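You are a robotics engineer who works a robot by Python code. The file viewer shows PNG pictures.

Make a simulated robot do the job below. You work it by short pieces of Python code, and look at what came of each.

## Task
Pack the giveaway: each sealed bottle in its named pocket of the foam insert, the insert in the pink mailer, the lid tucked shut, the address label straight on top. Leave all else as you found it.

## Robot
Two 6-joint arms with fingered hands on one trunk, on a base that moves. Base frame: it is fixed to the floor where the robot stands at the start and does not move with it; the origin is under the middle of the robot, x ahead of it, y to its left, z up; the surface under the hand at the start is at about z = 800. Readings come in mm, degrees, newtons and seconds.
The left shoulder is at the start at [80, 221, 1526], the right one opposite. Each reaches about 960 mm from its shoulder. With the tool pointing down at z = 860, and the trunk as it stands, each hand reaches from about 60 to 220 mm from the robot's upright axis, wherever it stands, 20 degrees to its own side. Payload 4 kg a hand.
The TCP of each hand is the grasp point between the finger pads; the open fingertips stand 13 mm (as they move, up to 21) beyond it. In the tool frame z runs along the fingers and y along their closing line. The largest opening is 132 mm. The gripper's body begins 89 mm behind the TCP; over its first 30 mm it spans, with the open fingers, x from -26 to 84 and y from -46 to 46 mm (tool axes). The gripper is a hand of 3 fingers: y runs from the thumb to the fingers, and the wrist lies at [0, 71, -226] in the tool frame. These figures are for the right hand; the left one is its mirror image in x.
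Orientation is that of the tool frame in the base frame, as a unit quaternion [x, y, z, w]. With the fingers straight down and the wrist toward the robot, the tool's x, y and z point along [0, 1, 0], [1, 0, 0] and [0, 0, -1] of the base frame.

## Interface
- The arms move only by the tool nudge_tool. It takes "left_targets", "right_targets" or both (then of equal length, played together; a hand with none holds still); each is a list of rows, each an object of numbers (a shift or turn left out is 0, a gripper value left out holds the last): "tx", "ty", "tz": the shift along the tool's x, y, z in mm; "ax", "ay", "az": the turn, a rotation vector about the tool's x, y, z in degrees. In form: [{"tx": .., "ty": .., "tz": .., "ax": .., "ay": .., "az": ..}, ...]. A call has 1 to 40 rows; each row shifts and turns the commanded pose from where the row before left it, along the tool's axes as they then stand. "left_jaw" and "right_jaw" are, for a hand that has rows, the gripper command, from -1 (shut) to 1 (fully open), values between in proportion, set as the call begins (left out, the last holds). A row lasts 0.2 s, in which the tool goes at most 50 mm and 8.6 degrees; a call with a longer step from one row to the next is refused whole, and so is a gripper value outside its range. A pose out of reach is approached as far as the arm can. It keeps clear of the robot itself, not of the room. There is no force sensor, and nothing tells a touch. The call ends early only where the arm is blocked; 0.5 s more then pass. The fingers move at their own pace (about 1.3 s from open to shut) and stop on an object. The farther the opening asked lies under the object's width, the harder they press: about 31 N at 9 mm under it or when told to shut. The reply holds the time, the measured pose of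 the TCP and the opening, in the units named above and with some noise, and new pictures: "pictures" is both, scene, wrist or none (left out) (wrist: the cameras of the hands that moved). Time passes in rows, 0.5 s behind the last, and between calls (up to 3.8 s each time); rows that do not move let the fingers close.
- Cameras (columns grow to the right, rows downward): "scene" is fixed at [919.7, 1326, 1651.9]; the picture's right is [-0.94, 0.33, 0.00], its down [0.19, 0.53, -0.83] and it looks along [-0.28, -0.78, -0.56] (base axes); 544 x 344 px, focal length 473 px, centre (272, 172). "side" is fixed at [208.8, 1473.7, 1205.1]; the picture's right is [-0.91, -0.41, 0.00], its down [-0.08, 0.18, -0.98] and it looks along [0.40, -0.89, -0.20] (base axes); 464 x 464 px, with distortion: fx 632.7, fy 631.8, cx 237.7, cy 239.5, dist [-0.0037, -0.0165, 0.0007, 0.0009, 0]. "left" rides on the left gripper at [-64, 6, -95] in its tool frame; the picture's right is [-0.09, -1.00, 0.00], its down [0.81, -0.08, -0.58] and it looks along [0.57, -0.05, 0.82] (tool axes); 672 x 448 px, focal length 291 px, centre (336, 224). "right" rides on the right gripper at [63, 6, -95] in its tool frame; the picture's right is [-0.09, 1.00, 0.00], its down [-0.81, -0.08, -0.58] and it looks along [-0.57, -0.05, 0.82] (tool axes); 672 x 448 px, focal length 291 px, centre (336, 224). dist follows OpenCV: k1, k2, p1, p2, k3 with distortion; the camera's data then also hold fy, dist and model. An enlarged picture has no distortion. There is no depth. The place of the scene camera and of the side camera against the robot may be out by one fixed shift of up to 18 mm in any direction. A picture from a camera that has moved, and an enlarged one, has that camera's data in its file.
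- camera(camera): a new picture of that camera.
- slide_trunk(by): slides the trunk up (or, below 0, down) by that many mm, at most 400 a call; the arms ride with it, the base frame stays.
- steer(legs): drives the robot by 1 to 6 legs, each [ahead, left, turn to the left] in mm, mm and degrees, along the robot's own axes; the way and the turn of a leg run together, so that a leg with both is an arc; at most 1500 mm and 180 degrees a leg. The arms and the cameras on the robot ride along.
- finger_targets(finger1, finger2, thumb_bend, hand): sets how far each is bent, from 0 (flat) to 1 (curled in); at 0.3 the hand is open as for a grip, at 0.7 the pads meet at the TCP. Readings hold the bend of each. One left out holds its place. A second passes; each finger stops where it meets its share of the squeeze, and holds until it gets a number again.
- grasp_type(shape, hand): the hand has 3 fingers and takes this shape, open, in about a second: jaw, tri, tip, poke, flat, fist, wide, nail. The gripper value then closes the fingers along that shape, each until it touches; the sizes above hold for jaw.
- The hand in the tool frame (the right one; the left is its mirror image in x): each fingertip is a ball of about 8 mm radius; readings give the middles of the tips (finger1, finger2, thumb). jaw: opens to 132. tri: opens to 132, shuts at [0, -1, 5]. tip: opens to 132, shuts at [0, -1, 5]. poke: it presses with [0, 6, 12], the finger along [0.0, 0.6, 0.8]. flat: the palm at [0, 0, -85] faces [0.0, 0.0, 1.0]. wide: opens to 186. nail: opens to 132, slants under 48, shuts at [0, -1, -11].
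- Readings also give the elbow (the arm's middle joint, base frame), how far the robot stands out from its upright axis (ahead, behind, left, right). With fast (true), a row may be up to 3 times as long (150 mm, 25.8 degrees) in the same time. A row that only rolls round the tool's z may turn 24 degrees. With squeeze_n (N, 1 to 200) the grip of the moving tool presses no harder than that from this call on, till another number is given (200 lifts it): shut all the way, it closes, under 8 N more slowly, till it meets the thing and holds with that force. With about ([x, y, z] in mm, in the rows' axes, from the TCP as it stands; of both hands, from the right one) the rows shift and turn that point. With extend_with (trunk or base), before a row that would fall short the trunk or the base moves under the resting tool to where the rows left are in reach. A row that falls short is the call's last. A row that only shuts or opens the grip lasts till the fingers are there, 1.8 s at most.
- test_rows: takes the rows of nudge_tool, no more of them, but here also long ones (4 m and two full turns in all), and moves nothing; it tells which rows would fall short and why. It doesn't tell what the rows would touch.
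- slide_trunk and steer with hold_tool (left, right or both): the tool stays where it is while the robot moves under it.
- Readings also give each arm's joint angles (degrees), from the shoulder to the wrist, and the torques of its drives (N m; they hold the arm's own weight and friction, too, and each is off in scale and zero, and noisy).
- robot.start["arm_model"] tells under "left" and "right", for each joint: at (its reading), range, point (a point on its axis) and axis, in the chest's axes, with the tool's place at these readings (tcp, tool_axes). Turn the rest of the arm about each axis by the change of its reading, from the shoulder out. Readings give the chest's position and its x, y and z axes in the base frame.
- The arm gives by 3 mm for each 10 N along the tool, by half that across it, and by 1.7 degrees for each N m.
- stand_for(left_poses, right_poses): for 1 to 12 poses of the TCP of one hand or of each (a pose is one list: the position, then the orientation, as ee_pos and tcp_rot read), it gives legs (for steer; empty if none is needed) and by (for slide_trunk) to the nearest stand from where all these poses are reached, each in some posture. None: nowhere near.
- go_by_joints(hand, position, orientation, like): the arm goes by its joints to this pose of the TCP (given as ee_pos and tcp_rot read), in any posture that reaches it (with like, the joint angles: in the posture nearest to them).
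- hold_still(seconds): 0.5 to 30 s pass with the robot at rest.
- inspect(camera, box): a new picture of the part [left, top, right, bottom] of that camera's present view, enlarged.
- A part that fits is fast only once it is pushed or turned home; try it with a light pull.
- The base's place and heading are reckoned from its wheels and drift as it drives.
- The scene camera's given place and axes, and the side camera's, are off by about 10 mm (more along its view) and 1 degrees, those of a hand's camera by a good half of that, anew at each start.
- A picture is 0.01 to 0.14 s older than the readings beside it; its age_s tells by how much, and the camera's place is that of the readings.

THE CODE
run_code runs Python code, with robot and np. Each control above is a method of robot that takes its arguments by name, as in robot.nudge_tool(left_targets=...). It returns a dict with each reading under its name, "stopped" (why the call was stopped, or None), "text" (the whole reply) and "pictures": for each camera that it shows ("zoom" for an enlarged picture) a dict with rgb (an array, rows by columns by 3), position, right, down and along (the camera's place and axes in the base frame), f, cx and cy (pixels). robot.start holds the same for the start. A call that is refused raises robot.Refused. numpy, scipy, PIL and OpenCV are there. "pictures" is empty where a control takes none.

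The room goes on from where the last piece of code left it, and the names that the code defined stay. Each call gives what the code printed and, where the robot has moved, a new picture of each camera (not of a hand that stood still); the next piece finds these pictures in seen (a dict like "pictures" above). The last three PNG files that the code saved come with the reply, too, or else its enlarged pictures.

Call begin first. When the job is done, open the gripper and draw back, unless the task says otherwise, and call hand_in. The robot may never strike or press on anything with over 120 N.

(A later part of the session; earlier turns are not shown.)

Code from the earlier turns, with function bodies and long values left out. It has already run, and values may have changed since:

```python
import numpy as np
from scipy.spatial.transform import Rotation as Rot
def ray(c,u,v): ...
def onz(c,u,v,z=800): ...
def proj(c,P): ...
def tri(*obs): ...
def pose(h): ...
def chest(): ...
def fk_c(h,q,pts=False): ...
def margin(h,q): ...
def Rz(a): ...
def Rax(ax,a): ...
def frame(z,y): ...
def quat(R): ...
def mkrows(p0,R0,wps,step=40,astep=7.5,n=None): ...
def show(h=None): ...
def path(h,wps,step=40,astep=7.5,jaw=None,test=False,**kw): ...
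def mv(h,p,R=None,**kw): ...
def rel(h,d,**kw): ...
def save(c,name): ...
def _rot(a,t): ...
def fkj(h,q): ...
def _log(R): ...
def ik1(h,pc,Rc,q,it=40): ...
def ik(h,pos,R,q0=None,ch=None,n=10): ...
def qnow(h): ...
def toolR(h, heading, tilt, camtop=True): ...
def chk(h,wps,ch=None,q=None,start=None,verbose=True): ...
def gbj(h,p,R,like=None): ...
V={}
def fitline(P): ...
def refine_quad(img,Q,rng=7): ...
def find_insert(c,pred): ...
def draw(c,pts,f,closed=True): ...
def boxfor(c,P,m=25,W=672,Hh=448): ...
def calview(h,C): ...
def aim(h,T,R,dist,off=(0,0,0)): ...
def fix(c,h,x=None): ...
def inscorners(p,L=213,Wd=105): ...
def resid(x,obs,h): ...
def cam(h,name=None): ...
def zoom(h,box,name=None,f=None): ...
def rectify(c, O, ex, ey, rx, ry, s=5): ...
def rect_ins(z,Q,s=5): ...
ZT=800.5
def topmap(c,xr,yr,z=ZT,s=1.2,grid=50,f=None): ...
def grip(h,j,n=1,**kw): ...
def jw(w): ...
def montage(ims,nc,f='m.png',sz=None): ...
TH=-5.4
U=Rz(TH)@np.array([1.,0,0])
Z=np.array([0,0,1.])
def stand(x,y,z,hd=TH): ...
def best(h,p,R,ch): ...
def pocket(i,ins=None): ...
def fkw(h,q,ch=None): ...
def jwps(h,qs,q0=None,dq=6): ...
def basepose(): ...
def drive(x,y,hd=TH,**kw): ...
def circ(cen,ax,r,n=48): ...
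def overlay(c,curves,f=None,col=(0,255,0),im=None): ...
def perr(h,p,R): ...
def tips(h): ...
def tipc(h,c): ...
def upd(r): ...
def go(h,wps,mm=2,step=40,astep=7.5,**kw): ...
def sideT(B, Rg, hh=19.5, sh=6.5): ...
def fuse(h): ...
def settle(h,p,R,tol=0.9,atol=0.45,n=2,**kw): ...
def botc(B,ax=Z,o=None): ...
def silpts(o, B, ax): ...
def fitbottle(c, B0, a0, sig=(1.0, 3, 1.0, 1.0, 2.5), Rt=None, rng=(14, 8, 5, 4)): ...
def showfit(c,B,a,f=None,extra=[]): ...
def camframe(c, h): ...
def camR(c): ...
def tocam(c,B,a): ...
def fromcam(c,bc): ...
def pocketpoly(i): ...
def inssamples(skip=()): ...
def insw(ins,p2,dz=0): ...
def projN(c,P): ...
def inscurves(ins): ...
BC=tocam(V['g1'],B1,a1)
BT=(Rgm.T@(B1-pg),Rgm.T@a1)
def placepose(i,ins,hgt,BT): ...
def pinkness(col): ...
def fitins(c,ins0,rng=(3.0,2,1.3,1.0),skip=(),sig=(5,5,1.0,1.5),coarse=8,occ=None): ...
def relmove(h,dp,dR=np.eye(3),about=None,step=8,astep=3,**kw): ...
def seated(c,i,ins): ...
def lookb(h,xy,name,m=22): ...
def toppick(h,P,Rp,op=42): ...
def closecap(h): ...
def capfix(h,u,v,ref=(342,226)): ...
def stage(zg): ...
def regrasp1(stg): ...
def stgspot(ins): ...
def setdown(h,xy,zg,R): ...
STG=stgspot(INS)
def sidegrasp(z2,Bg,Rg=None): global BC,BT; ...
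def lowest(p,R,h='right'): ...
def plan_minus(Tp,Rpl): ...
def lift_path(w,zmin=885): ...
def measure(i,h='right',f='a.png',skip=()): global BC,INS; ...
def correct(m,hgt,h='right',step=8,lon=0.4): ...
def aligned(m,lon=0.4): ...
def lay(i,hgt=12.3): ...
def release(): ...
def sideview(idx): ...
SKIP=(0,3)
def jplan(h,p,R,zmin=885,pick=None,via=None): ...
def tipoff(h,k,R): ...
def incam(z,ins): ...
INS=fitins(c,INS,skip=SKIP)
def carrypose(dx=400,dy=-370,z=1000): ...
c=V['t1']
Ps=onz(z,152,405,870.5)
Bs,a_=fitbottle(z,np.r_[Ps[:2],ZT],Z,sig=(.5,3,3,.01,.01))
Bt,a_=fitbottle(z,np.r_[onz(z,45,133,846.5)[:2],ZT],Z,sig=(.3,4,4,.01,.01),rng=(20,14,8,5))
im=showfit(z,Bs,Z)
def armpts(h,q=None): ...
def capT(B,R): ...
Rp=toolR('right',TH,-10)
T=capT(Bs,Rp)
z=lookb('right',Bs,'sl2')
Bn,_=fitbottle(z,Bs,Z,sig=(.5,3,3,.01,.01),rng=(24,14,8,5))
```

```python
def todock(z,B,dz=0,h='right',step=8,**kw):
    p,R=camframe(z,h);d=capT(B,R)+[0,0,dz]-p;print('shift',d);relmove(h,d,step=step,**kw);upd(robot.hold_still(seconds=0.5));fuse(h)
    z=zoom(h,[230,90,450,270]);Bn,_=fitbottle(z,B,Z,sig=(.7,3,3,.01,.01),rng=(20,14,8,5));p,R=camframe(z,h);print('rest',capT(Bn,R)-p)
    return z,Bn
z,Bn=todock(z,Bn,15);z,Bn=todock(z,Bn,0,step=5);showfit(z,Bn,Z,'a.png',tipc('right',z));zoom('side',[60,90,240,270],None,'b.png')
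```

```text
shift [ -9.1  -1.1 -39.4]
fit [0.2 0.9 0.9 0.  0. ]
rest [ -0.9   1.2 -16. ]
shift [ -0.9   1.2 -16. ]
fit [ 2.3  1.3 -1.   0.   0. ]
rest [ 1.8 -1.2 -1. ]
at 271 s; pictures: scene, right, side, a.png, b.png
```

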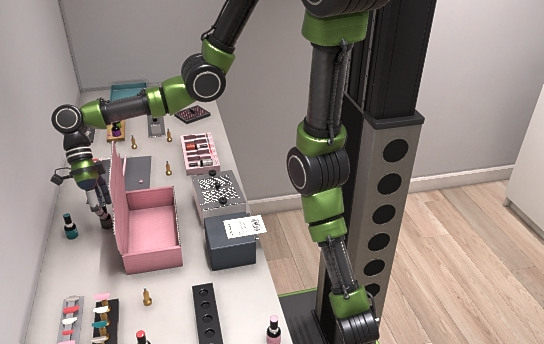

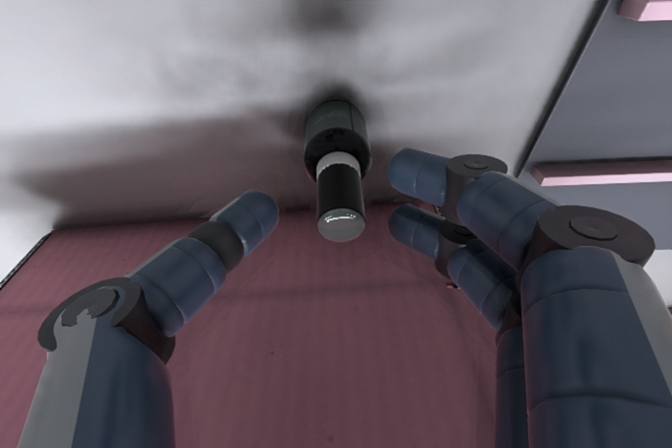

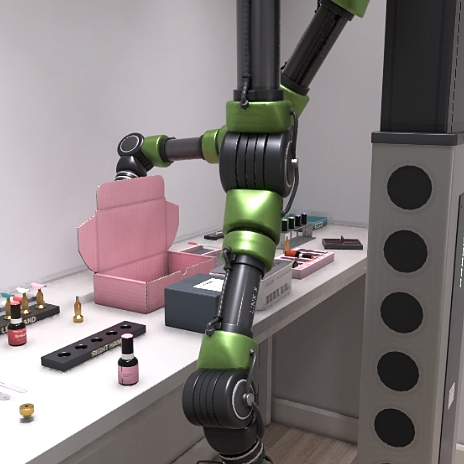

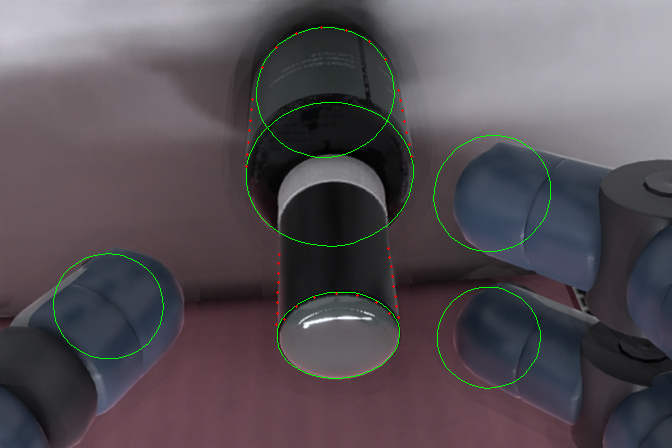

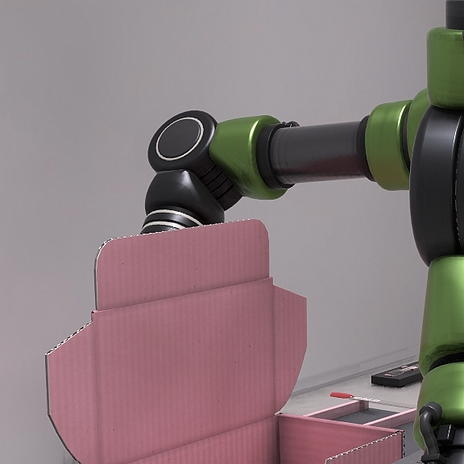

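```python
zg=closecap('right');Rgr=pose('right')[1];print(zg)
c2=zoom('right',[230,110,450,290],None,'a.png')
relmove('right',np.array([8,0,55.]),step=15)
Rc=Rz(-35)@Rgr
go('right',[([1010,100,945],Rgr),([950,20,945],Rz(-15)@Rgr),([850,0,945],Rc)],step=25,astep=5);show('right')
print(best('right',np.r_[STG[:2],zg+70],Rc,stand(190,40,1490)))
```

```text
7.9 [[12.2, 15.4, 4.9], [-12.3, 12.9, 5.3], [-0.1, -10.0, 4.4]]
864.0726603498907
right [850.7  -0.  946.3] z [-0.135, 0.113, -0.984] y [-0.642, -0.767, 0.0] w 7.6 q [37.1, 6.8, 0.0, 97.2, 42.6, -109.6, 104.5]
[(27, [5, -1, 0, 104, 38, -88, 128]), (22, [5, -1, 0, 104, -142, 88, -52])]
at 279 s; pictures: scene, right, side, a.png
```

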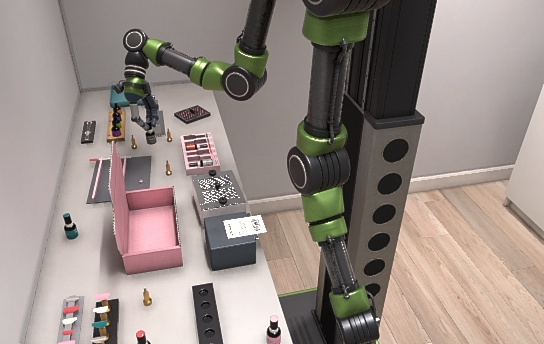

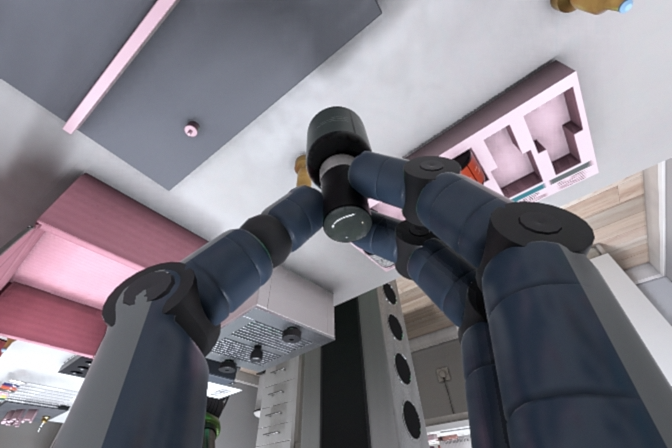

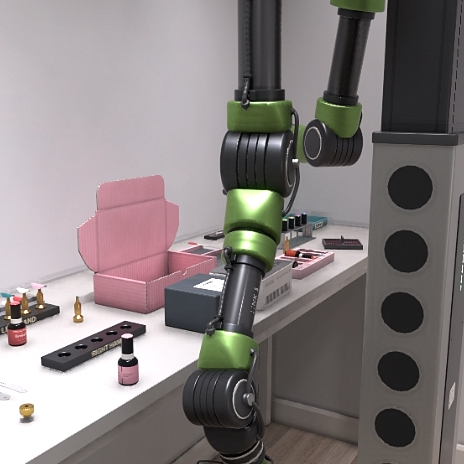

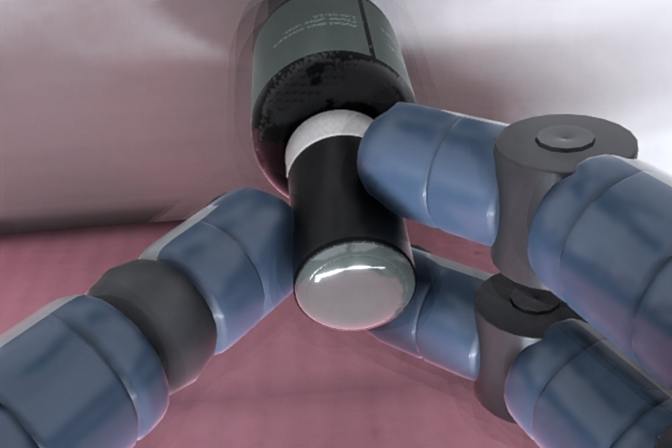

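```python
drive(330,150,hold_tool='right');show('right')
drive(190,40);show('right')
def stage(zg,Rs):
    go('right',[(np.r_[STG[:2],zg+70],Rs)],step=25,astep=5);upd(robot.hold_still(seconds=0.5))
    c=cam('right');ins=fitins(c,INS,skip=SKIP,coarse=16);overlay(c,inscurves(ins),'a.png')
    return ins
Rs=Rz(-25)@Rgr
ins=stage(zg,Rs);print(ins-INS)
```

```text
base [329.2, 146.1, -5.8]
right [849.1  -1.5 946.7] z [-0.132, 0.115, -0.985] y [-0.652, -0.759, -0.001] w 8.5 q [-4.9, 10.2, 0.0, 93.0, 35.7, -82.5, 135.4]
base [193.6, 42.2, -5.0]
right [ 715.4 -107.3  946.1] z [-0.133, 0.112, -0.985] y [-0.645, -0.764, -0.0] w 8.1 q [-4.9, 10.2, 0.0, 92.9, 35.7, -82.5, 135.3]
insert [700.39, -3.47, 823.02, -5.49] n 151 med res 0.12
[-1.1 -1.2 -1.8 -0.1]
at 291 s; pictures: scene, right, left, side, a.png
```

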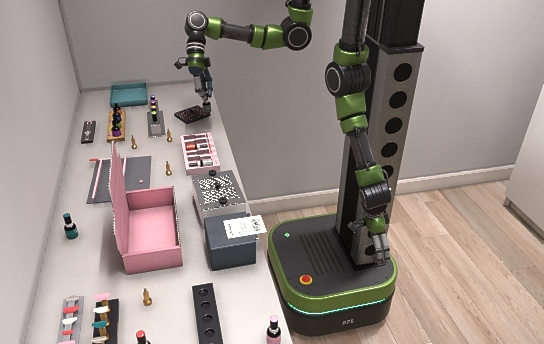

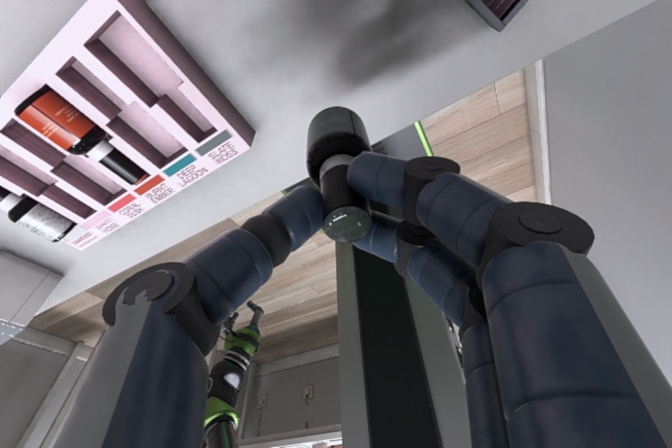

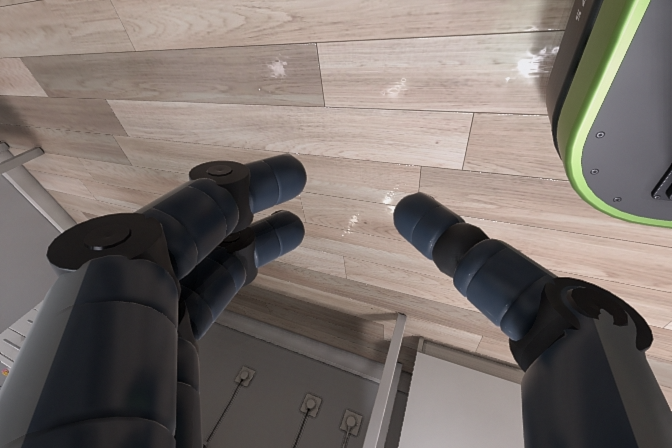

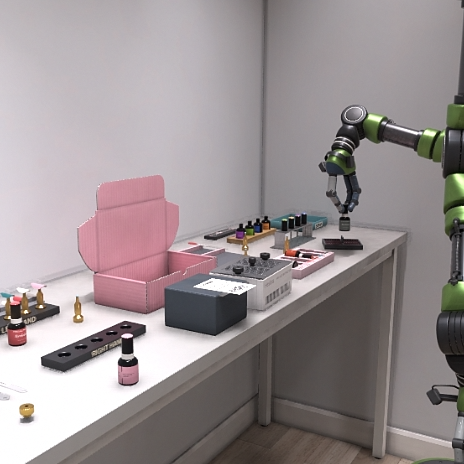

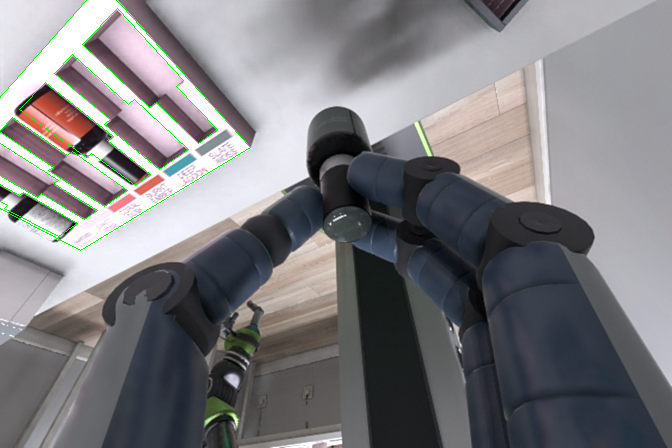

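```python
INS=ins;INS[2]=823.7;STG=stgspot(INS)
setdown('right',STG,zg,Rs)
z1,z2=regrasp1(STG)
B0=STG+[0,0,ZT]+2.6*Rs[:,1]+5*Rs[:,2]*[1,1,0]-2*U
Bg,ag=fitbottle(z2,B0,Z,sig=(1.5,4,4,.01,.01),rng=(30,20,14,8,5,4));print(Bg)
montage([showfit(z1,Bg,ag),showfit(z2,Bg,ag)],2)
```

```text
settled 2.1 0.58
right [ 629.7 -174.3  865.7] z [-0.156, 0.087, -0.984] y [-0.496, -0.868, 0.002] w 8.1 q [5.5, 0.2, 0.0, 91.6, 40.7, -86.7, 112.4]
fit [ 0.9  0.5 -4.2  0.   0. ]
[ 622.4 -175.6  801.4]
at 302 s; pictures: scene, right, side, m.png
```

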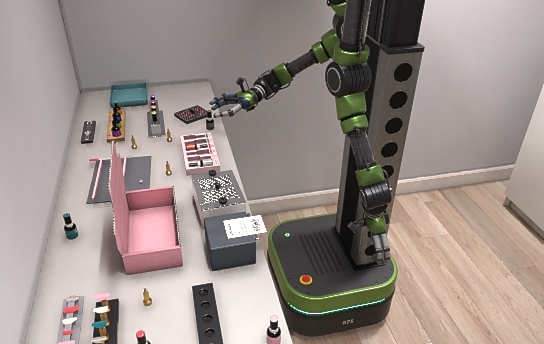

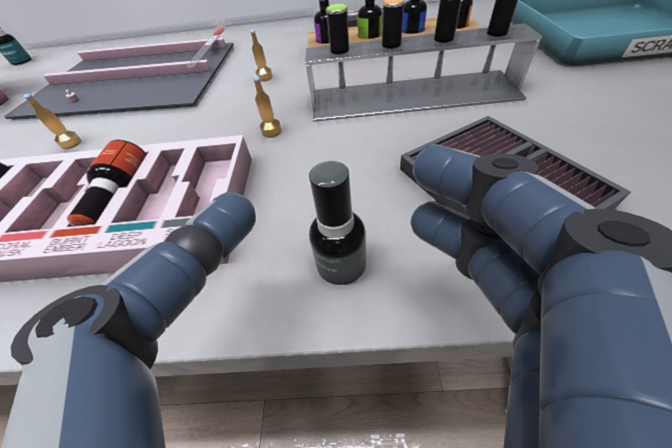

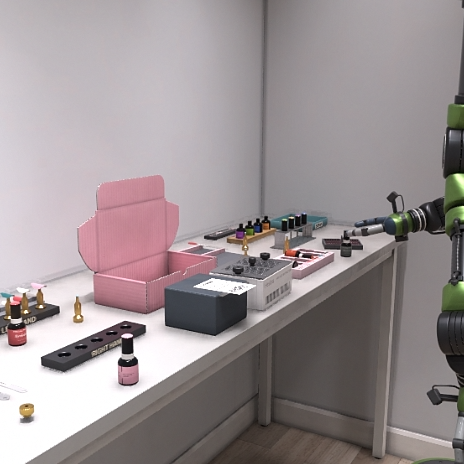

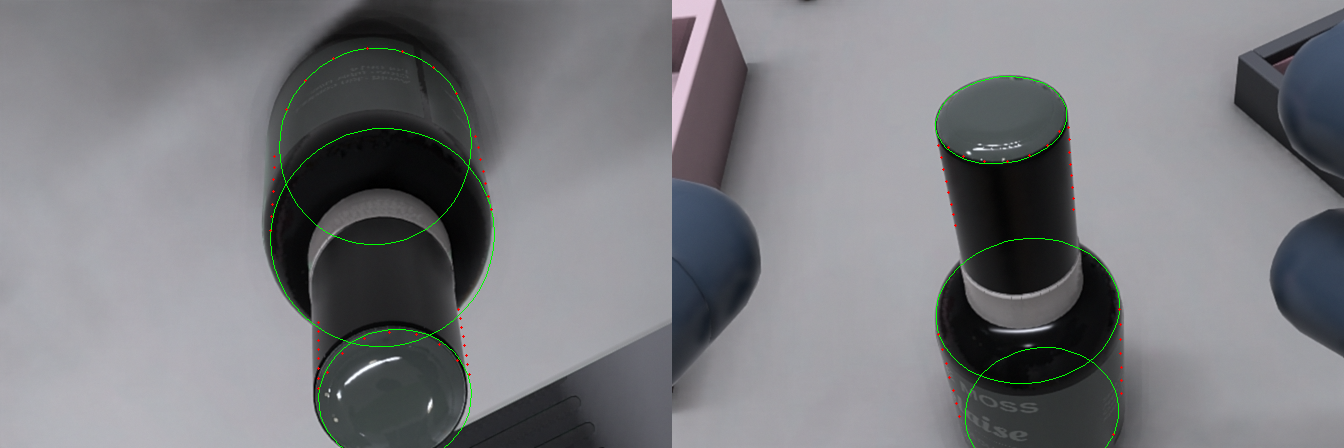

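```python
def measure(i,h='right',f='a.png',skip=()):
    global INS,BC
    upd(robot.hold_still(seconds=0.5));fuse(h)
    c=cam(h);ins=fitins(c,INS,skip=skip,coarse=4)
    Bw,aw=fromcam(c,BC);p,d=pocket(i,ins)
    cen=proj(c,Bw+aw*30);side=np.sign(proj(c,ins[:3])[0]-cen[0])
    x0=int(np.clip(336-240+side*70,0,672-480));z=zoom(h,[x0,0,x0+480,320]);ins=fitins(z,ins,coarse=0,skip=skip,sig=(5,5,2,1.5))
    zb=zoom(h,[170,35,500,290]);Bw,aw=fromcam(zb,BC);Bw,aw=fitbottle(zb,Bw,aw,sig=(.01,1,.01,.01,1),rng=(8,5,4))
    INS=ins;p,d=pocket(i,ins);cb=Bw+aw*35.3;l=np.cross(Z,d)
    e=np.array([(cb-p)@d,(cb-p)@l,(cb-p)[2]]);print('>> long,lat,height',e,'yaw',round(np.degrees(aw@l),2),'pitch',round(np.degrees(aw[2]),2))
    if f:showfit(z,Bw,aw,f,inscurves(ins))
    return cb,aw,p,d
LON=-0.7
def correct(m,hgt,h='right',step=8):
    cb,aw,p,d=m;ax=np.cross(aw,d);dR=Rot.from_rotvec(ax).as_matrix()
    return relmove(h,p+d*LON+[0,0,hgt]-cb,dR,cb,step=step)
def aligned(m): return abs((m[0]-m[2])@m[3]-LON)<0.65 and abs((m[0]-m[2])@np.cross(Z,m[3]))<0.8 and abs(np.degrees(m[1]@np.cross(Z,m[3])))<0.9
sidegrasp(z2,Bg)
Tp,Rpl=placepose(5,INS,12.5,BT)
go('right',lift_path(plan_minus(Tp,Rpl)),step=30,astep=8);show('right')
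m=lay(5)
```

```text
shift [ 17.9   0.3 -48. ]
fit [ 0.6  0.1 -1.6  0.  -0. ]
shift [-1.   0.  -9.4]
right [ 616.7 -171.9  825.4] z [0.962, -0.097, -0.257] y [-0.099, -0.995, 0.007] w 49.7 q [9.3, -21.1, 0.0, 72.5, 107.7, -51.6, -31.1]
fit [ 0.6  0.6  0.3  0.  -0. ]
off [ 0.9  1.  -0.4]
25.7 [[12.2, 19.9, 5.2], [-12.2, 21.4, 5.5], [-0.1, -21.7, 4.6]]
fit [-0.5  1.9 -0.3  1.5 -0.8]
[-22.3   0.2   9.5] [0.973, 0.019, -0.231]
right [710.8 -94.2 901.6] z [0.228, -0.017, -0.974] y [0.078, 0.997, 0.001] w 25.4 q [-27.2, 9.3, 0.0, 86.2, -41.8, -101.5, -65.0]
insert [699.61, -3.44, 823.64, -5.48] n 103 med res 0.24
insert [699.65, -3.48, 823.72, -5.28] n 101 med res 0.18
fit [-0.  -0.3 -0.  -0.  -0.6]
>> long,lat,height [-1.8  0.5 73.6] yaw -0.79 pitch -0.02
insert [699.99, -3.02, 824.33, -5.44] n 83 med res 0.22
insert [700.09, -3.06, 824.55, -5.54] n 69 med res 0.18
fit [-0.  -0.3 -0.  -0.  -0.2]
>> long,lat,height [-0.1 -1.  29.9] yaw 0.8 pitch 0.1
insert [699.5, -3.16, 822.58, -5.29] n 54 med res 0.2
insert [699.53, -3.1, 822.56, -5.33] n 47 med res 0.09
fit [-0.  -0.4 -0.  -0.  -0.3]
>> long,lat,height [ 0.4  0.8 15.2] yaw 0.02 pitch 0.14
insert [699.46, -2.7, 822.77, -5.32] n 49 med res 0.13
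insert [699.49, -2.59, 822.82, -5.33] n 52 med res 0.18
fit [-0.  -0.4 -0.  -0.  -0.3]
>> long,lat,height [-0.7  0.4 13.2] yaw -0.29 pitch -0.03
[[ 699.8  -73.1  833.3]
 [ 723.2  -75.2  838.9]
 [ 708.3 -115.5  836.5]] True
at 324 s; pictures: scene, right, side, m.png, a.png
```

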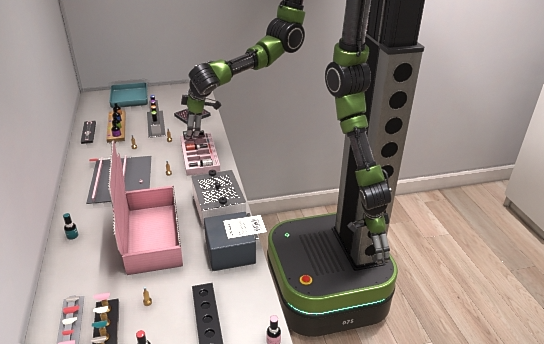

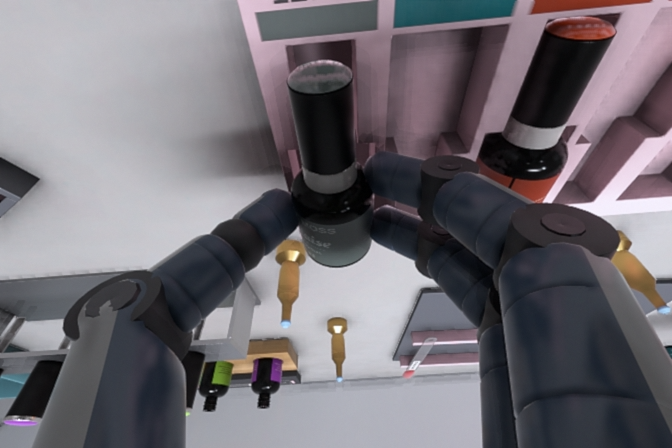

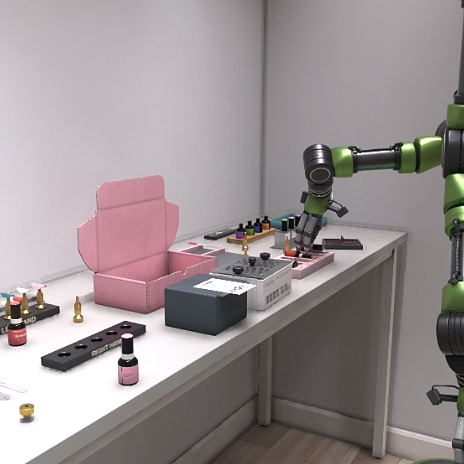

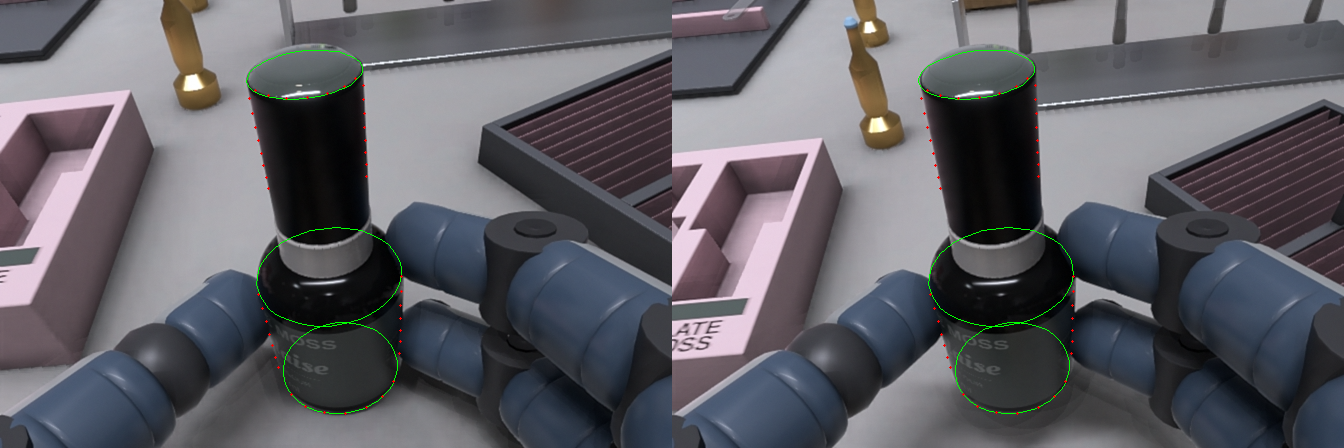

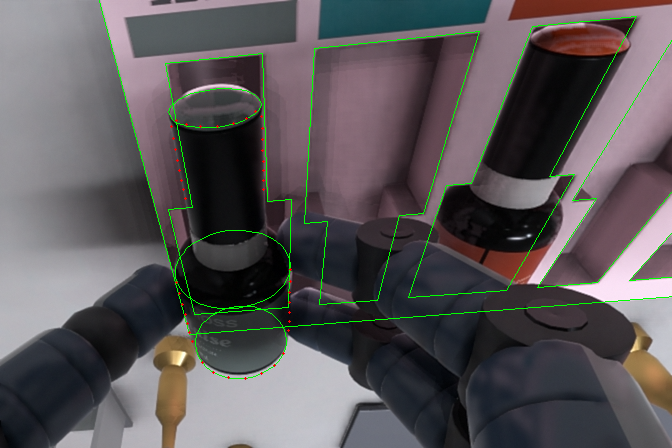

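```python
release();SKIP=(0,3,5)
relmove('right',np.array([0,0,25.]),step=15)
w=jplan('right',[680,-130,900],toolR('right',35,65),pick=lambda q:q[5]<0)
go('right',w,jaw=1,astep=8);sideview([5])
```

```text
plan 20 [ 16.2  -5.6   0.   81.8  69.3 -93.8   0.8] 0.3 4.2 x range 670.0 700.0 y -130.0 -83.0
insert [699.16, -3.25, 824.45, -5.34] n 126 med res 0.11
at 335 s; pictures: scene, right, side, m.png, a.png
```

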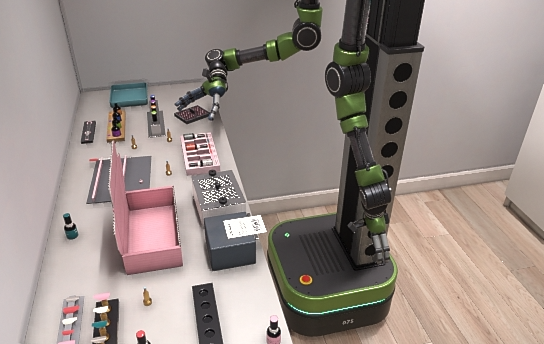

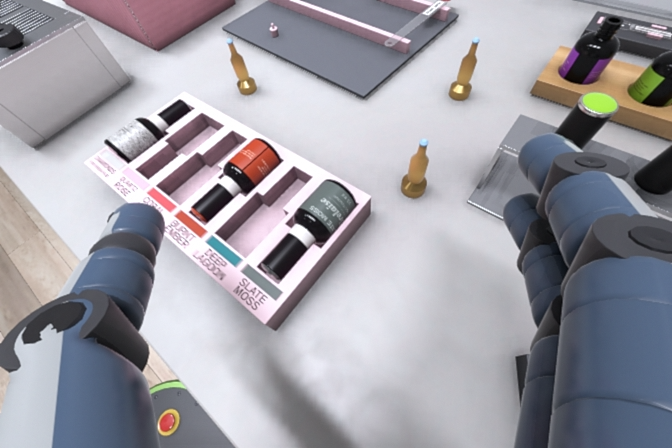

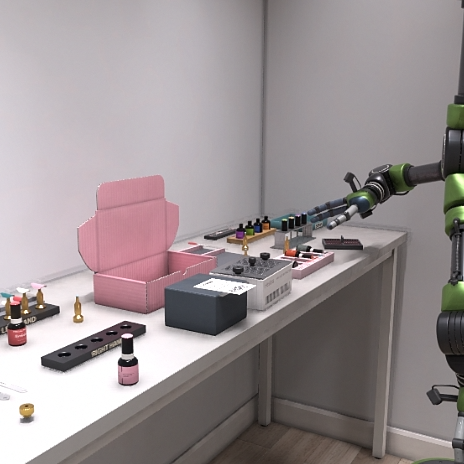

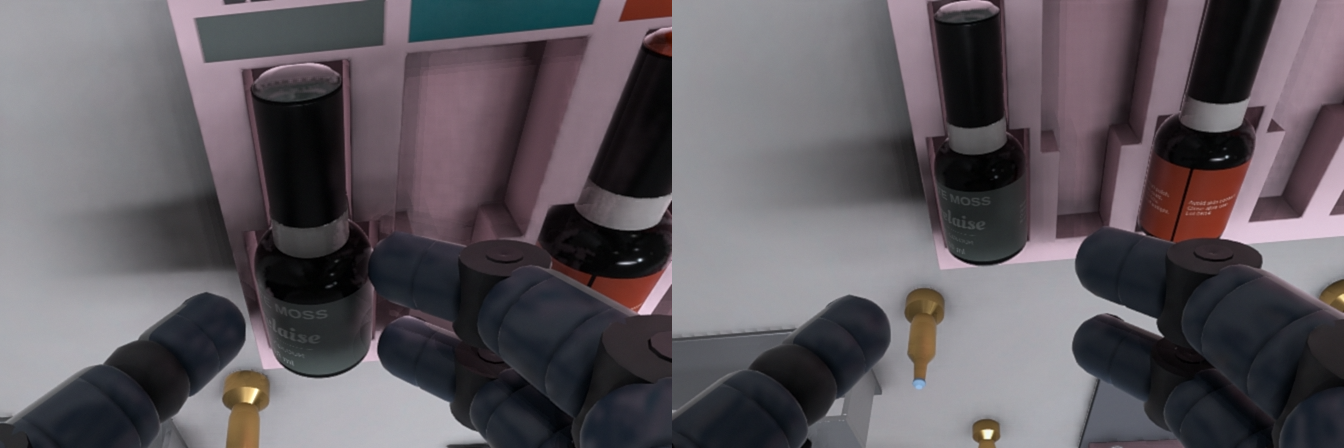

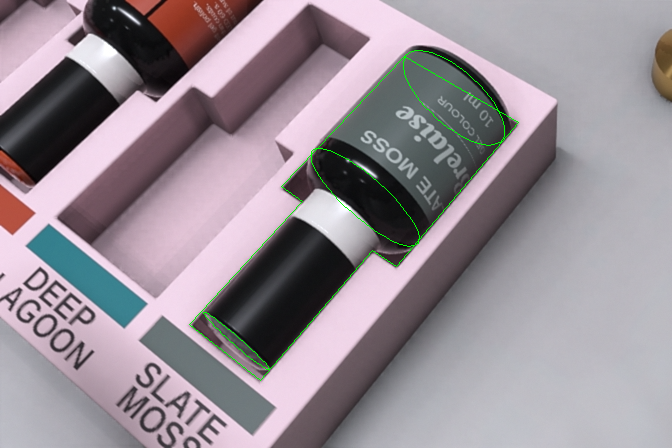

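```python
go('right',[([650,-220,950],toolR('right',TH,40)),(carrypose(420,-380,970),toolR('right',TH-10,38))],jaw=jw(42))
drive(465,430);show('right')
c=cam('right');ins=fitins(c,INS,skip=SKIP,coarse=16);print(ins-INS)
Rp=toolR('right',TH+180,-8)
w=jplan('right',[1020,40,950],Rp,zmin=905,pick=lambda q:q[5]<0)
q=qnow('right')
for p,R in w[::2]:
    q,e=ik('right',p,R,q);print(p.round(),np.round(R[:,2],2).tolist(),armpts('right',q)[[0,2]].round().tolist(),lowest(p,R).round())
```

```text
base [459.6, 423.9, -4.8]
right [848.8   7.2 969. ] z [0.593, -0.16, -0.789] y [-0.263, -0.965, -0.002] w 42.9 q [46.5, -15.5, 0.0, 116.5, 53.5, -96.4, 48.4]
insert [698.9, -3.4, 823.2, -5.38] n 120 med res 0.1
[-0.6 -0.8  0.4 -0.1]
plan 24 [  4.4  16.4   0.   85.1 -39.5 -90.5 -95.2] 0.3 18.8 x range 856.0 1020.0 y -22.0 40.0
[856.  -3. 966.] [0.61, -0.19, -0.76] [[482.0, 232.0, 1117.0], [704.0, -29.0, 1145.0]] [849.  31. 935.]
[878. -15. 961.] [0.66, -0.24, -0.72] [[492.0, 217.0, 1115.0], [729.0, -31.0, 1144.0]] [866.  10. 923.]
[901. -22. 957.] [0.7, -0.24, -0.67] [[504.0, 203.0, 1114.0], [755.0, -29.0, 1143.0]] [885.  -7. 916.]
[925. -22. 955.] [0.74, -0.22, -0.63] [[516.0, 192.0, 1113.0], [782.0, -25.0, 1143.0]] [907. -19. 912.]
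[948. -17. 953.] [0.77, -0.16, -0.62] [[531.0, 181.0, 1114.0], [809.0, -19.0, 1144.0]] [929. -26. 911.]
[968.  -9. 949.] [0.78, -0.08, -0.62] [[546.0, 173.0, 1115.0], [836.0, -9.0, 1146.0]] [951. -28. 910.]
[985.   2. 945.] [0.75, 0.0, -0.66] [[562.0, 166.0, 1117.0], [863.0, 3.0, 1148.0]] [971.  29. 910.]
[998.  14. 943.] [0.7, 0.08, -0.71] [[579.0, 162.0, 1120.0], [890.0, 17.0, 1153.0]] [977.  31. 905.]
[1008.   24.  942.] [0.61, 0.13, -0.78] [[597.0, 159.0, 1123.0], [916.0, 34.0, 1160.0]] [980.  30. 905.]
[1014.   33.  939.] [0.5, 0.14, -0.86] [[615.0, 159.0, 1128.0], [941.0, 54.0, 1163.0]] [983.  27. 905.]
[1017.   38.  937.] [0.36, 0.11, -0.93] [[633.0, 161.0, 1133.0], [964.0, 76.0, 1164.0]] [985.  20. 908.]
[1019.   40.  944.] [0.21, 0.04, -0.98] [[649.0, 165.0, 1139.0], [986.0, 100.0, 1170.0]] [989.  12. 923.]
at 342 s; pictures: scene, right, left, side
```

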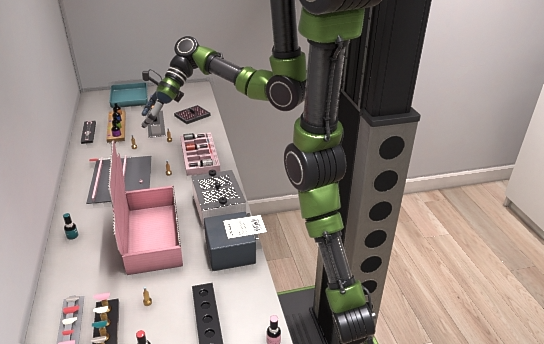

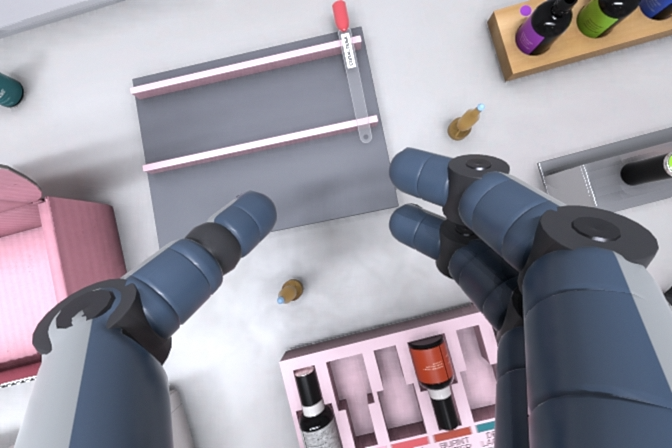

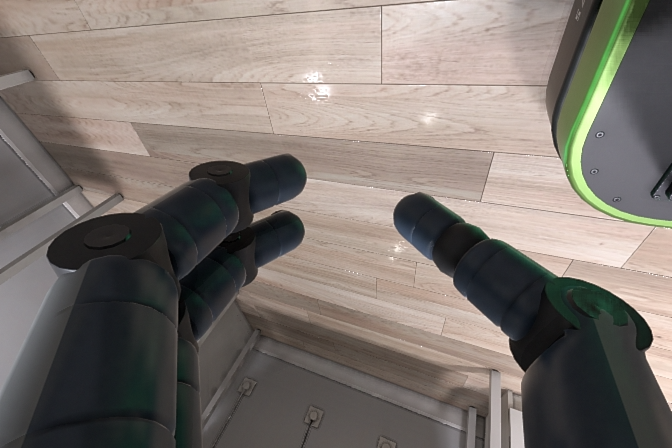

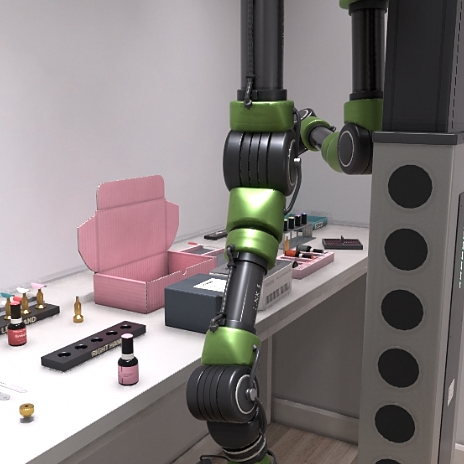

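```python
go('right',w,astep=8);show('right')
LIDTOP=np.array([[950+.095*(y-225),y,1052] for y in np.arange(225,460,5)])
def segdist(P,a,b):
    t=np.clip((P-a)@(b-a)/((b-a)@(b-a)),0,1);return np.linalg.norm(P-(a+t[:,None]*(b-a)),axis=1).min()
T=capT(Bt,Rp);q=qnow('right')
for t in ([1070,60,950],[1085,180,940],T+[-6,0,65],T):
    q,e=ik('right',t,Rp,q);A=armpts('right',q);camp=np.array(t)+Rp@[84,0,-105]
    print(np.round(t),q.round(),'forearm',segdist(LIDTOP,A[1],A[2]).round(),'wrist',segdist(LIDTOP,A[2],np.array(t)).round(),'cam',camp.round())
```

```text
right [1019.9   41.6  949.5] z [0.143, -0.017, -0.99] y [0.096, 0.995, -0.003] w 42.9 q [4.7, 15.3, 0.0, 86.8, -39.5, -90.4, -95.5]
[1070   60  950] [  2.  23.   0.  75. -40. -89. -91.] forearm 132.0 wrist 162.0 cam [ 973.   69. 1042.]
[1085  180  940] [-11.  26.   0.  69. -41. -95. -79.] forearm 101.0 wrist 122.0 cam [ 988.  189. 1032.]
[1093.  274.  928.] [-21.  31.   0.  58. -40. -98. -69.] forearm 100.0 wrist 119.0 cam [ 995.  283. 1021.]
[1099.  274.  863.] [-20.  37.   0.  38. -40. -86. -59.] forearm 65.0 wrist 116.0 cam [1001.  283.  956.]
at 352 s; pictures: scene, right, side
```

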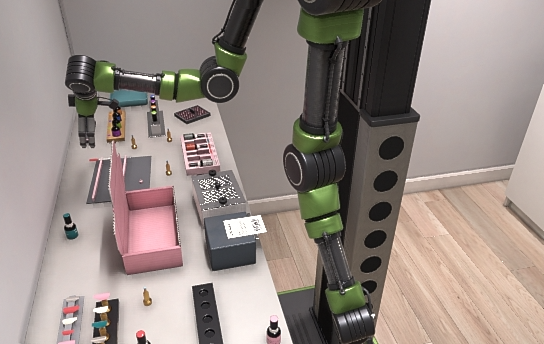

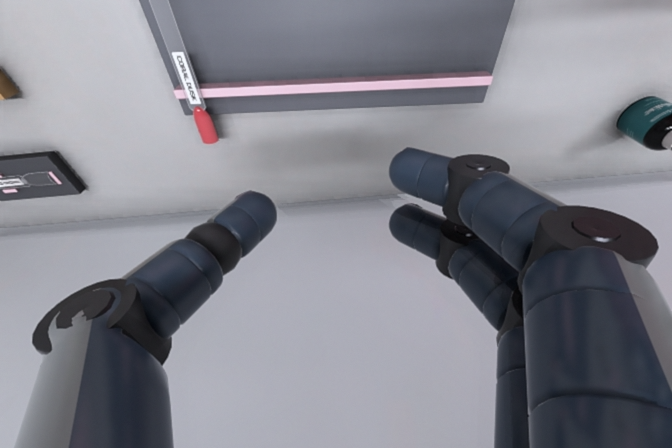

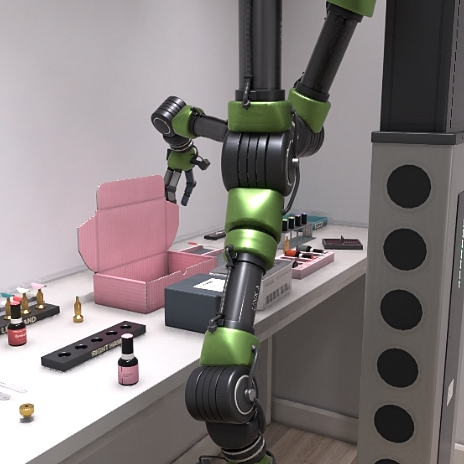

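```python
c=cam('right');print('wall',onz(c,330,202,800),onz(c,620,180,800))
go('right',[([1072,60,945],Rp),([1087,180,935],Rp),(T+[-4,0,60],Rp)],step=20);show('right')
z=lookb('right',Bt,'te2');Bn,_=fitbottle(z,Bt,Z,sig=(.5,3,3,.01,.01),rng=(30,24,14,8,5));showfit(z,Bn,Z,'a.png');print(Bn)
zoom('scene',[20,40,220,260],None,'b.png')
```

```text
wall [1135.3   17.4  800. ] [1167.7  296.3  800. ]
right [1095.6  273.6  924.2] z [0.135, -0.014, -0.991] y [0.088, 0.996, -0.002] w 42.9 q [-20.3, 31.1, 0.0, 58.4, -40.1, -97.0, -69.0]
fit [ 0.1  3.7  0.9 -0.   0. ]
[1101.   280.2  800.5]
at 357 s; pictures: scene, right, side, a.png, b.png
```

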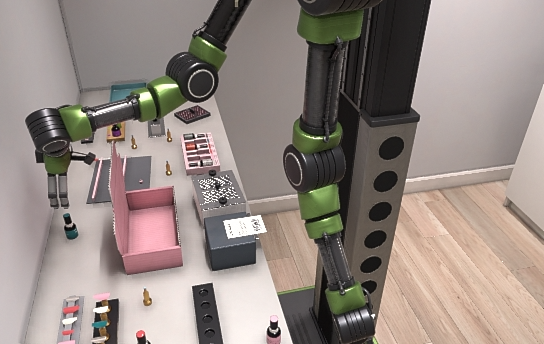

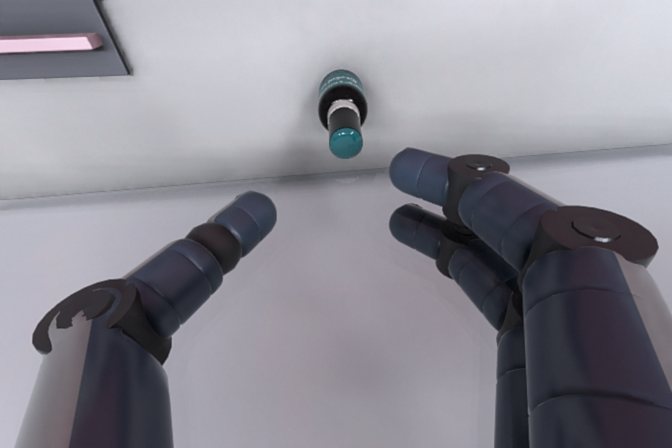

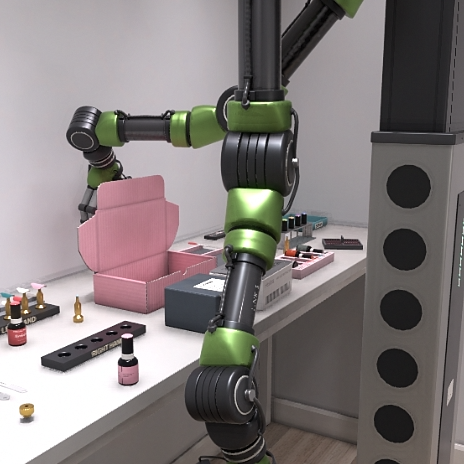

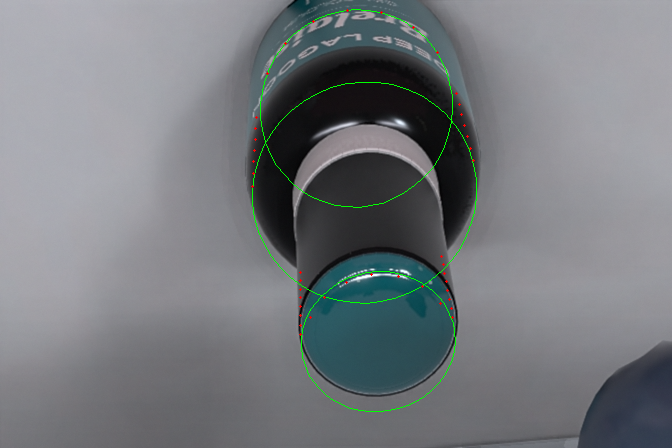

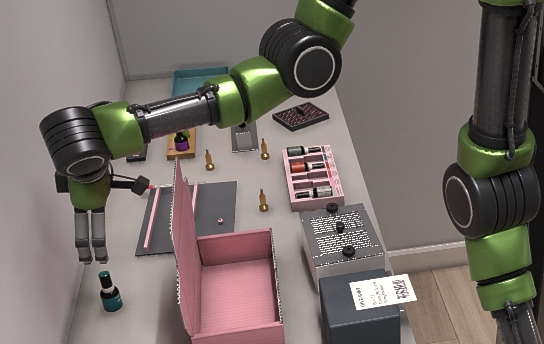

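```python
Bn=np.r_[onz(z,378,322,870.0)[:2],ZT];print(Bn)
z,Bn=todock(z,Bn,15);im1=showfit(z,Bn,Z);z,Bn=todock(z,Bn,0,step=5);montage([im1,showfit(z,Bn,Z,None,tipc('right',z))],2,'a.png');zoom('side',[50,90,230,270],None,'b.png')
```

```text
[1098.3  280.6  800.5]
shift [  1.2   5.3 -45.4]
fit [ 0.  -1.1  1.1  0.   0. ]
rest [  0.2  -0.4 -15.1]
shift [  0.2  -0.4 -15.1]
fit [ 0.   0.8 -0.8  0.  -0. ]
rest [-0.1  0.3  1.9]
at 361 s; pictures: scene, right, side, a.png, b.png
```

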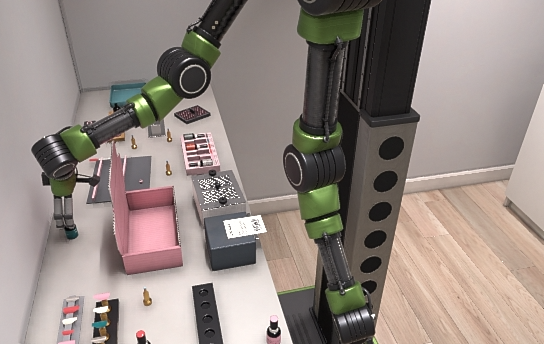

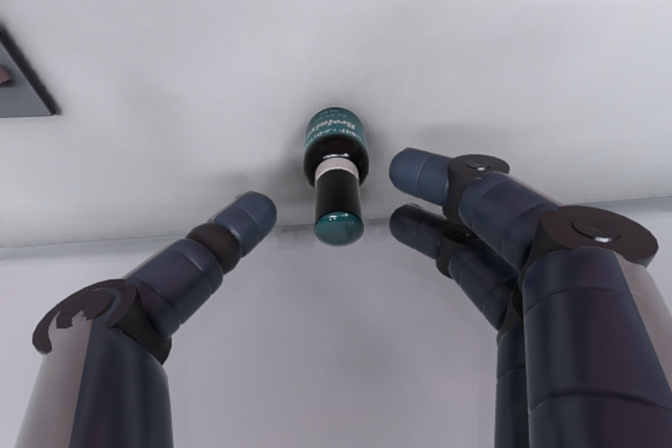

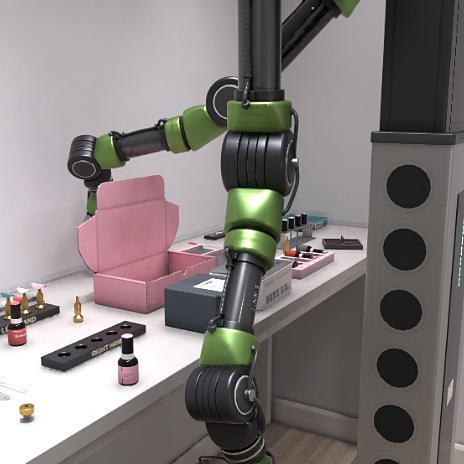

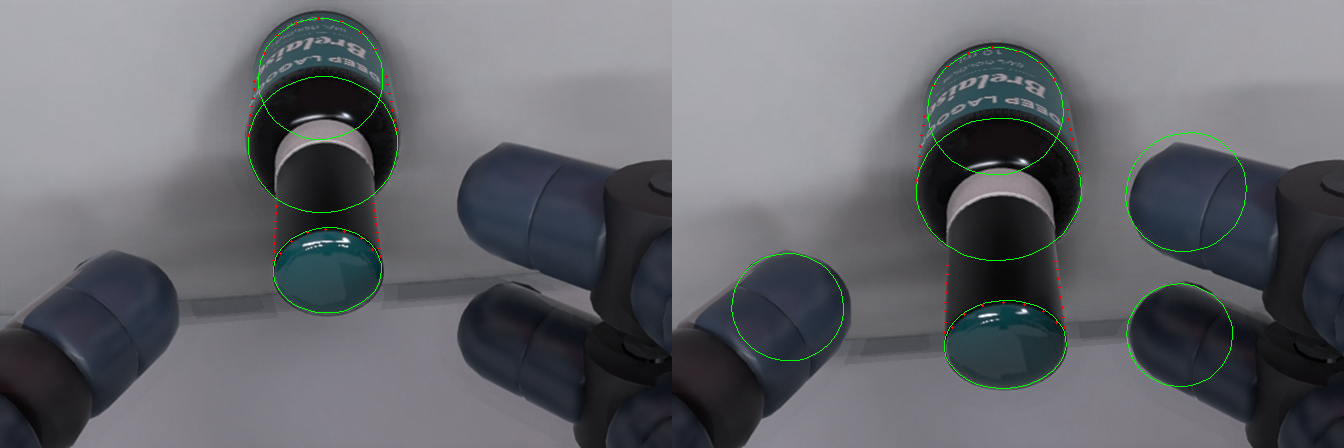

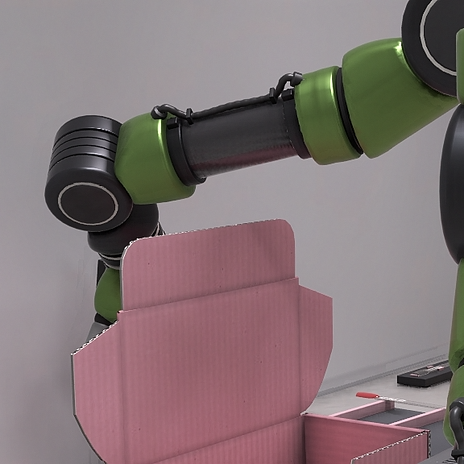

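```python
zg=closecap('right');Rgr=pose('right')[1];print(zg)
c2=zoom('right',[230,110,450,290],None,'b.png')
relmove('right',np.array([-4,0,55.]),step=15)
go('right',[([1087,180,945],Rgr),([1070,50,945],Rgr),([950,-10,945],Rgr),([850,-20,945],Rgr)],step=25,astep=5);show('right')
print(best('right',np.r_[STG[:2],zg+70],Rgr,stand(190,40,1490)))
drive(330,150,hold_tool='right');show('right')
drive(190,40);show('right')
Rs=Rgr
ins=stage(zg,Rs);print(ins-INS)
```

```text
9.9 [[12.2, 12.0, 5.6], [-12.1, 9.9, 5.0], [-0.7, -13.9, 3.5]]
862.3946068050191
right [847.4 -19.8 940.4] z [0.135, -0.014, -0.991] y [0.088, 0.996, -0.002] w 8.1 q [20.1, -7.2, 0.0, 112.1, -35.0, -83.6, -109.7]
[(9, [-19, -2, 0, 105, 138, 106, 100]), (9, [-19, -2, 0, 105, -42, -106, -80])]
base [331.2, 153.8, -5.3]
right [848.7 -13.5 941.5] z [0.131, -0.008, -0.991] y [0.086, 0.996, 0.004] w 8.0 q [-22.6, 11.4, 0.0, 90.8, -41.7, -107.8, -75.9]
base [187.0, 32.4, -5.3]
right [ 704.7 -132.3  941.5] z [0.135, -0.01, -0.991] y [0.092, 0.996, 0.002] w 8.0 q [-22.6, 11.3, 0.0, 90.9, -41.7, -107.8, -76.0]
insert [699.79, -2.91, 823.38, -5.32] n 81 med res 0.3
[ 0.3 -0.3  0.6  0. ]
at 382 s; pictures: scene, right, left, side, b.png, a.png
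```

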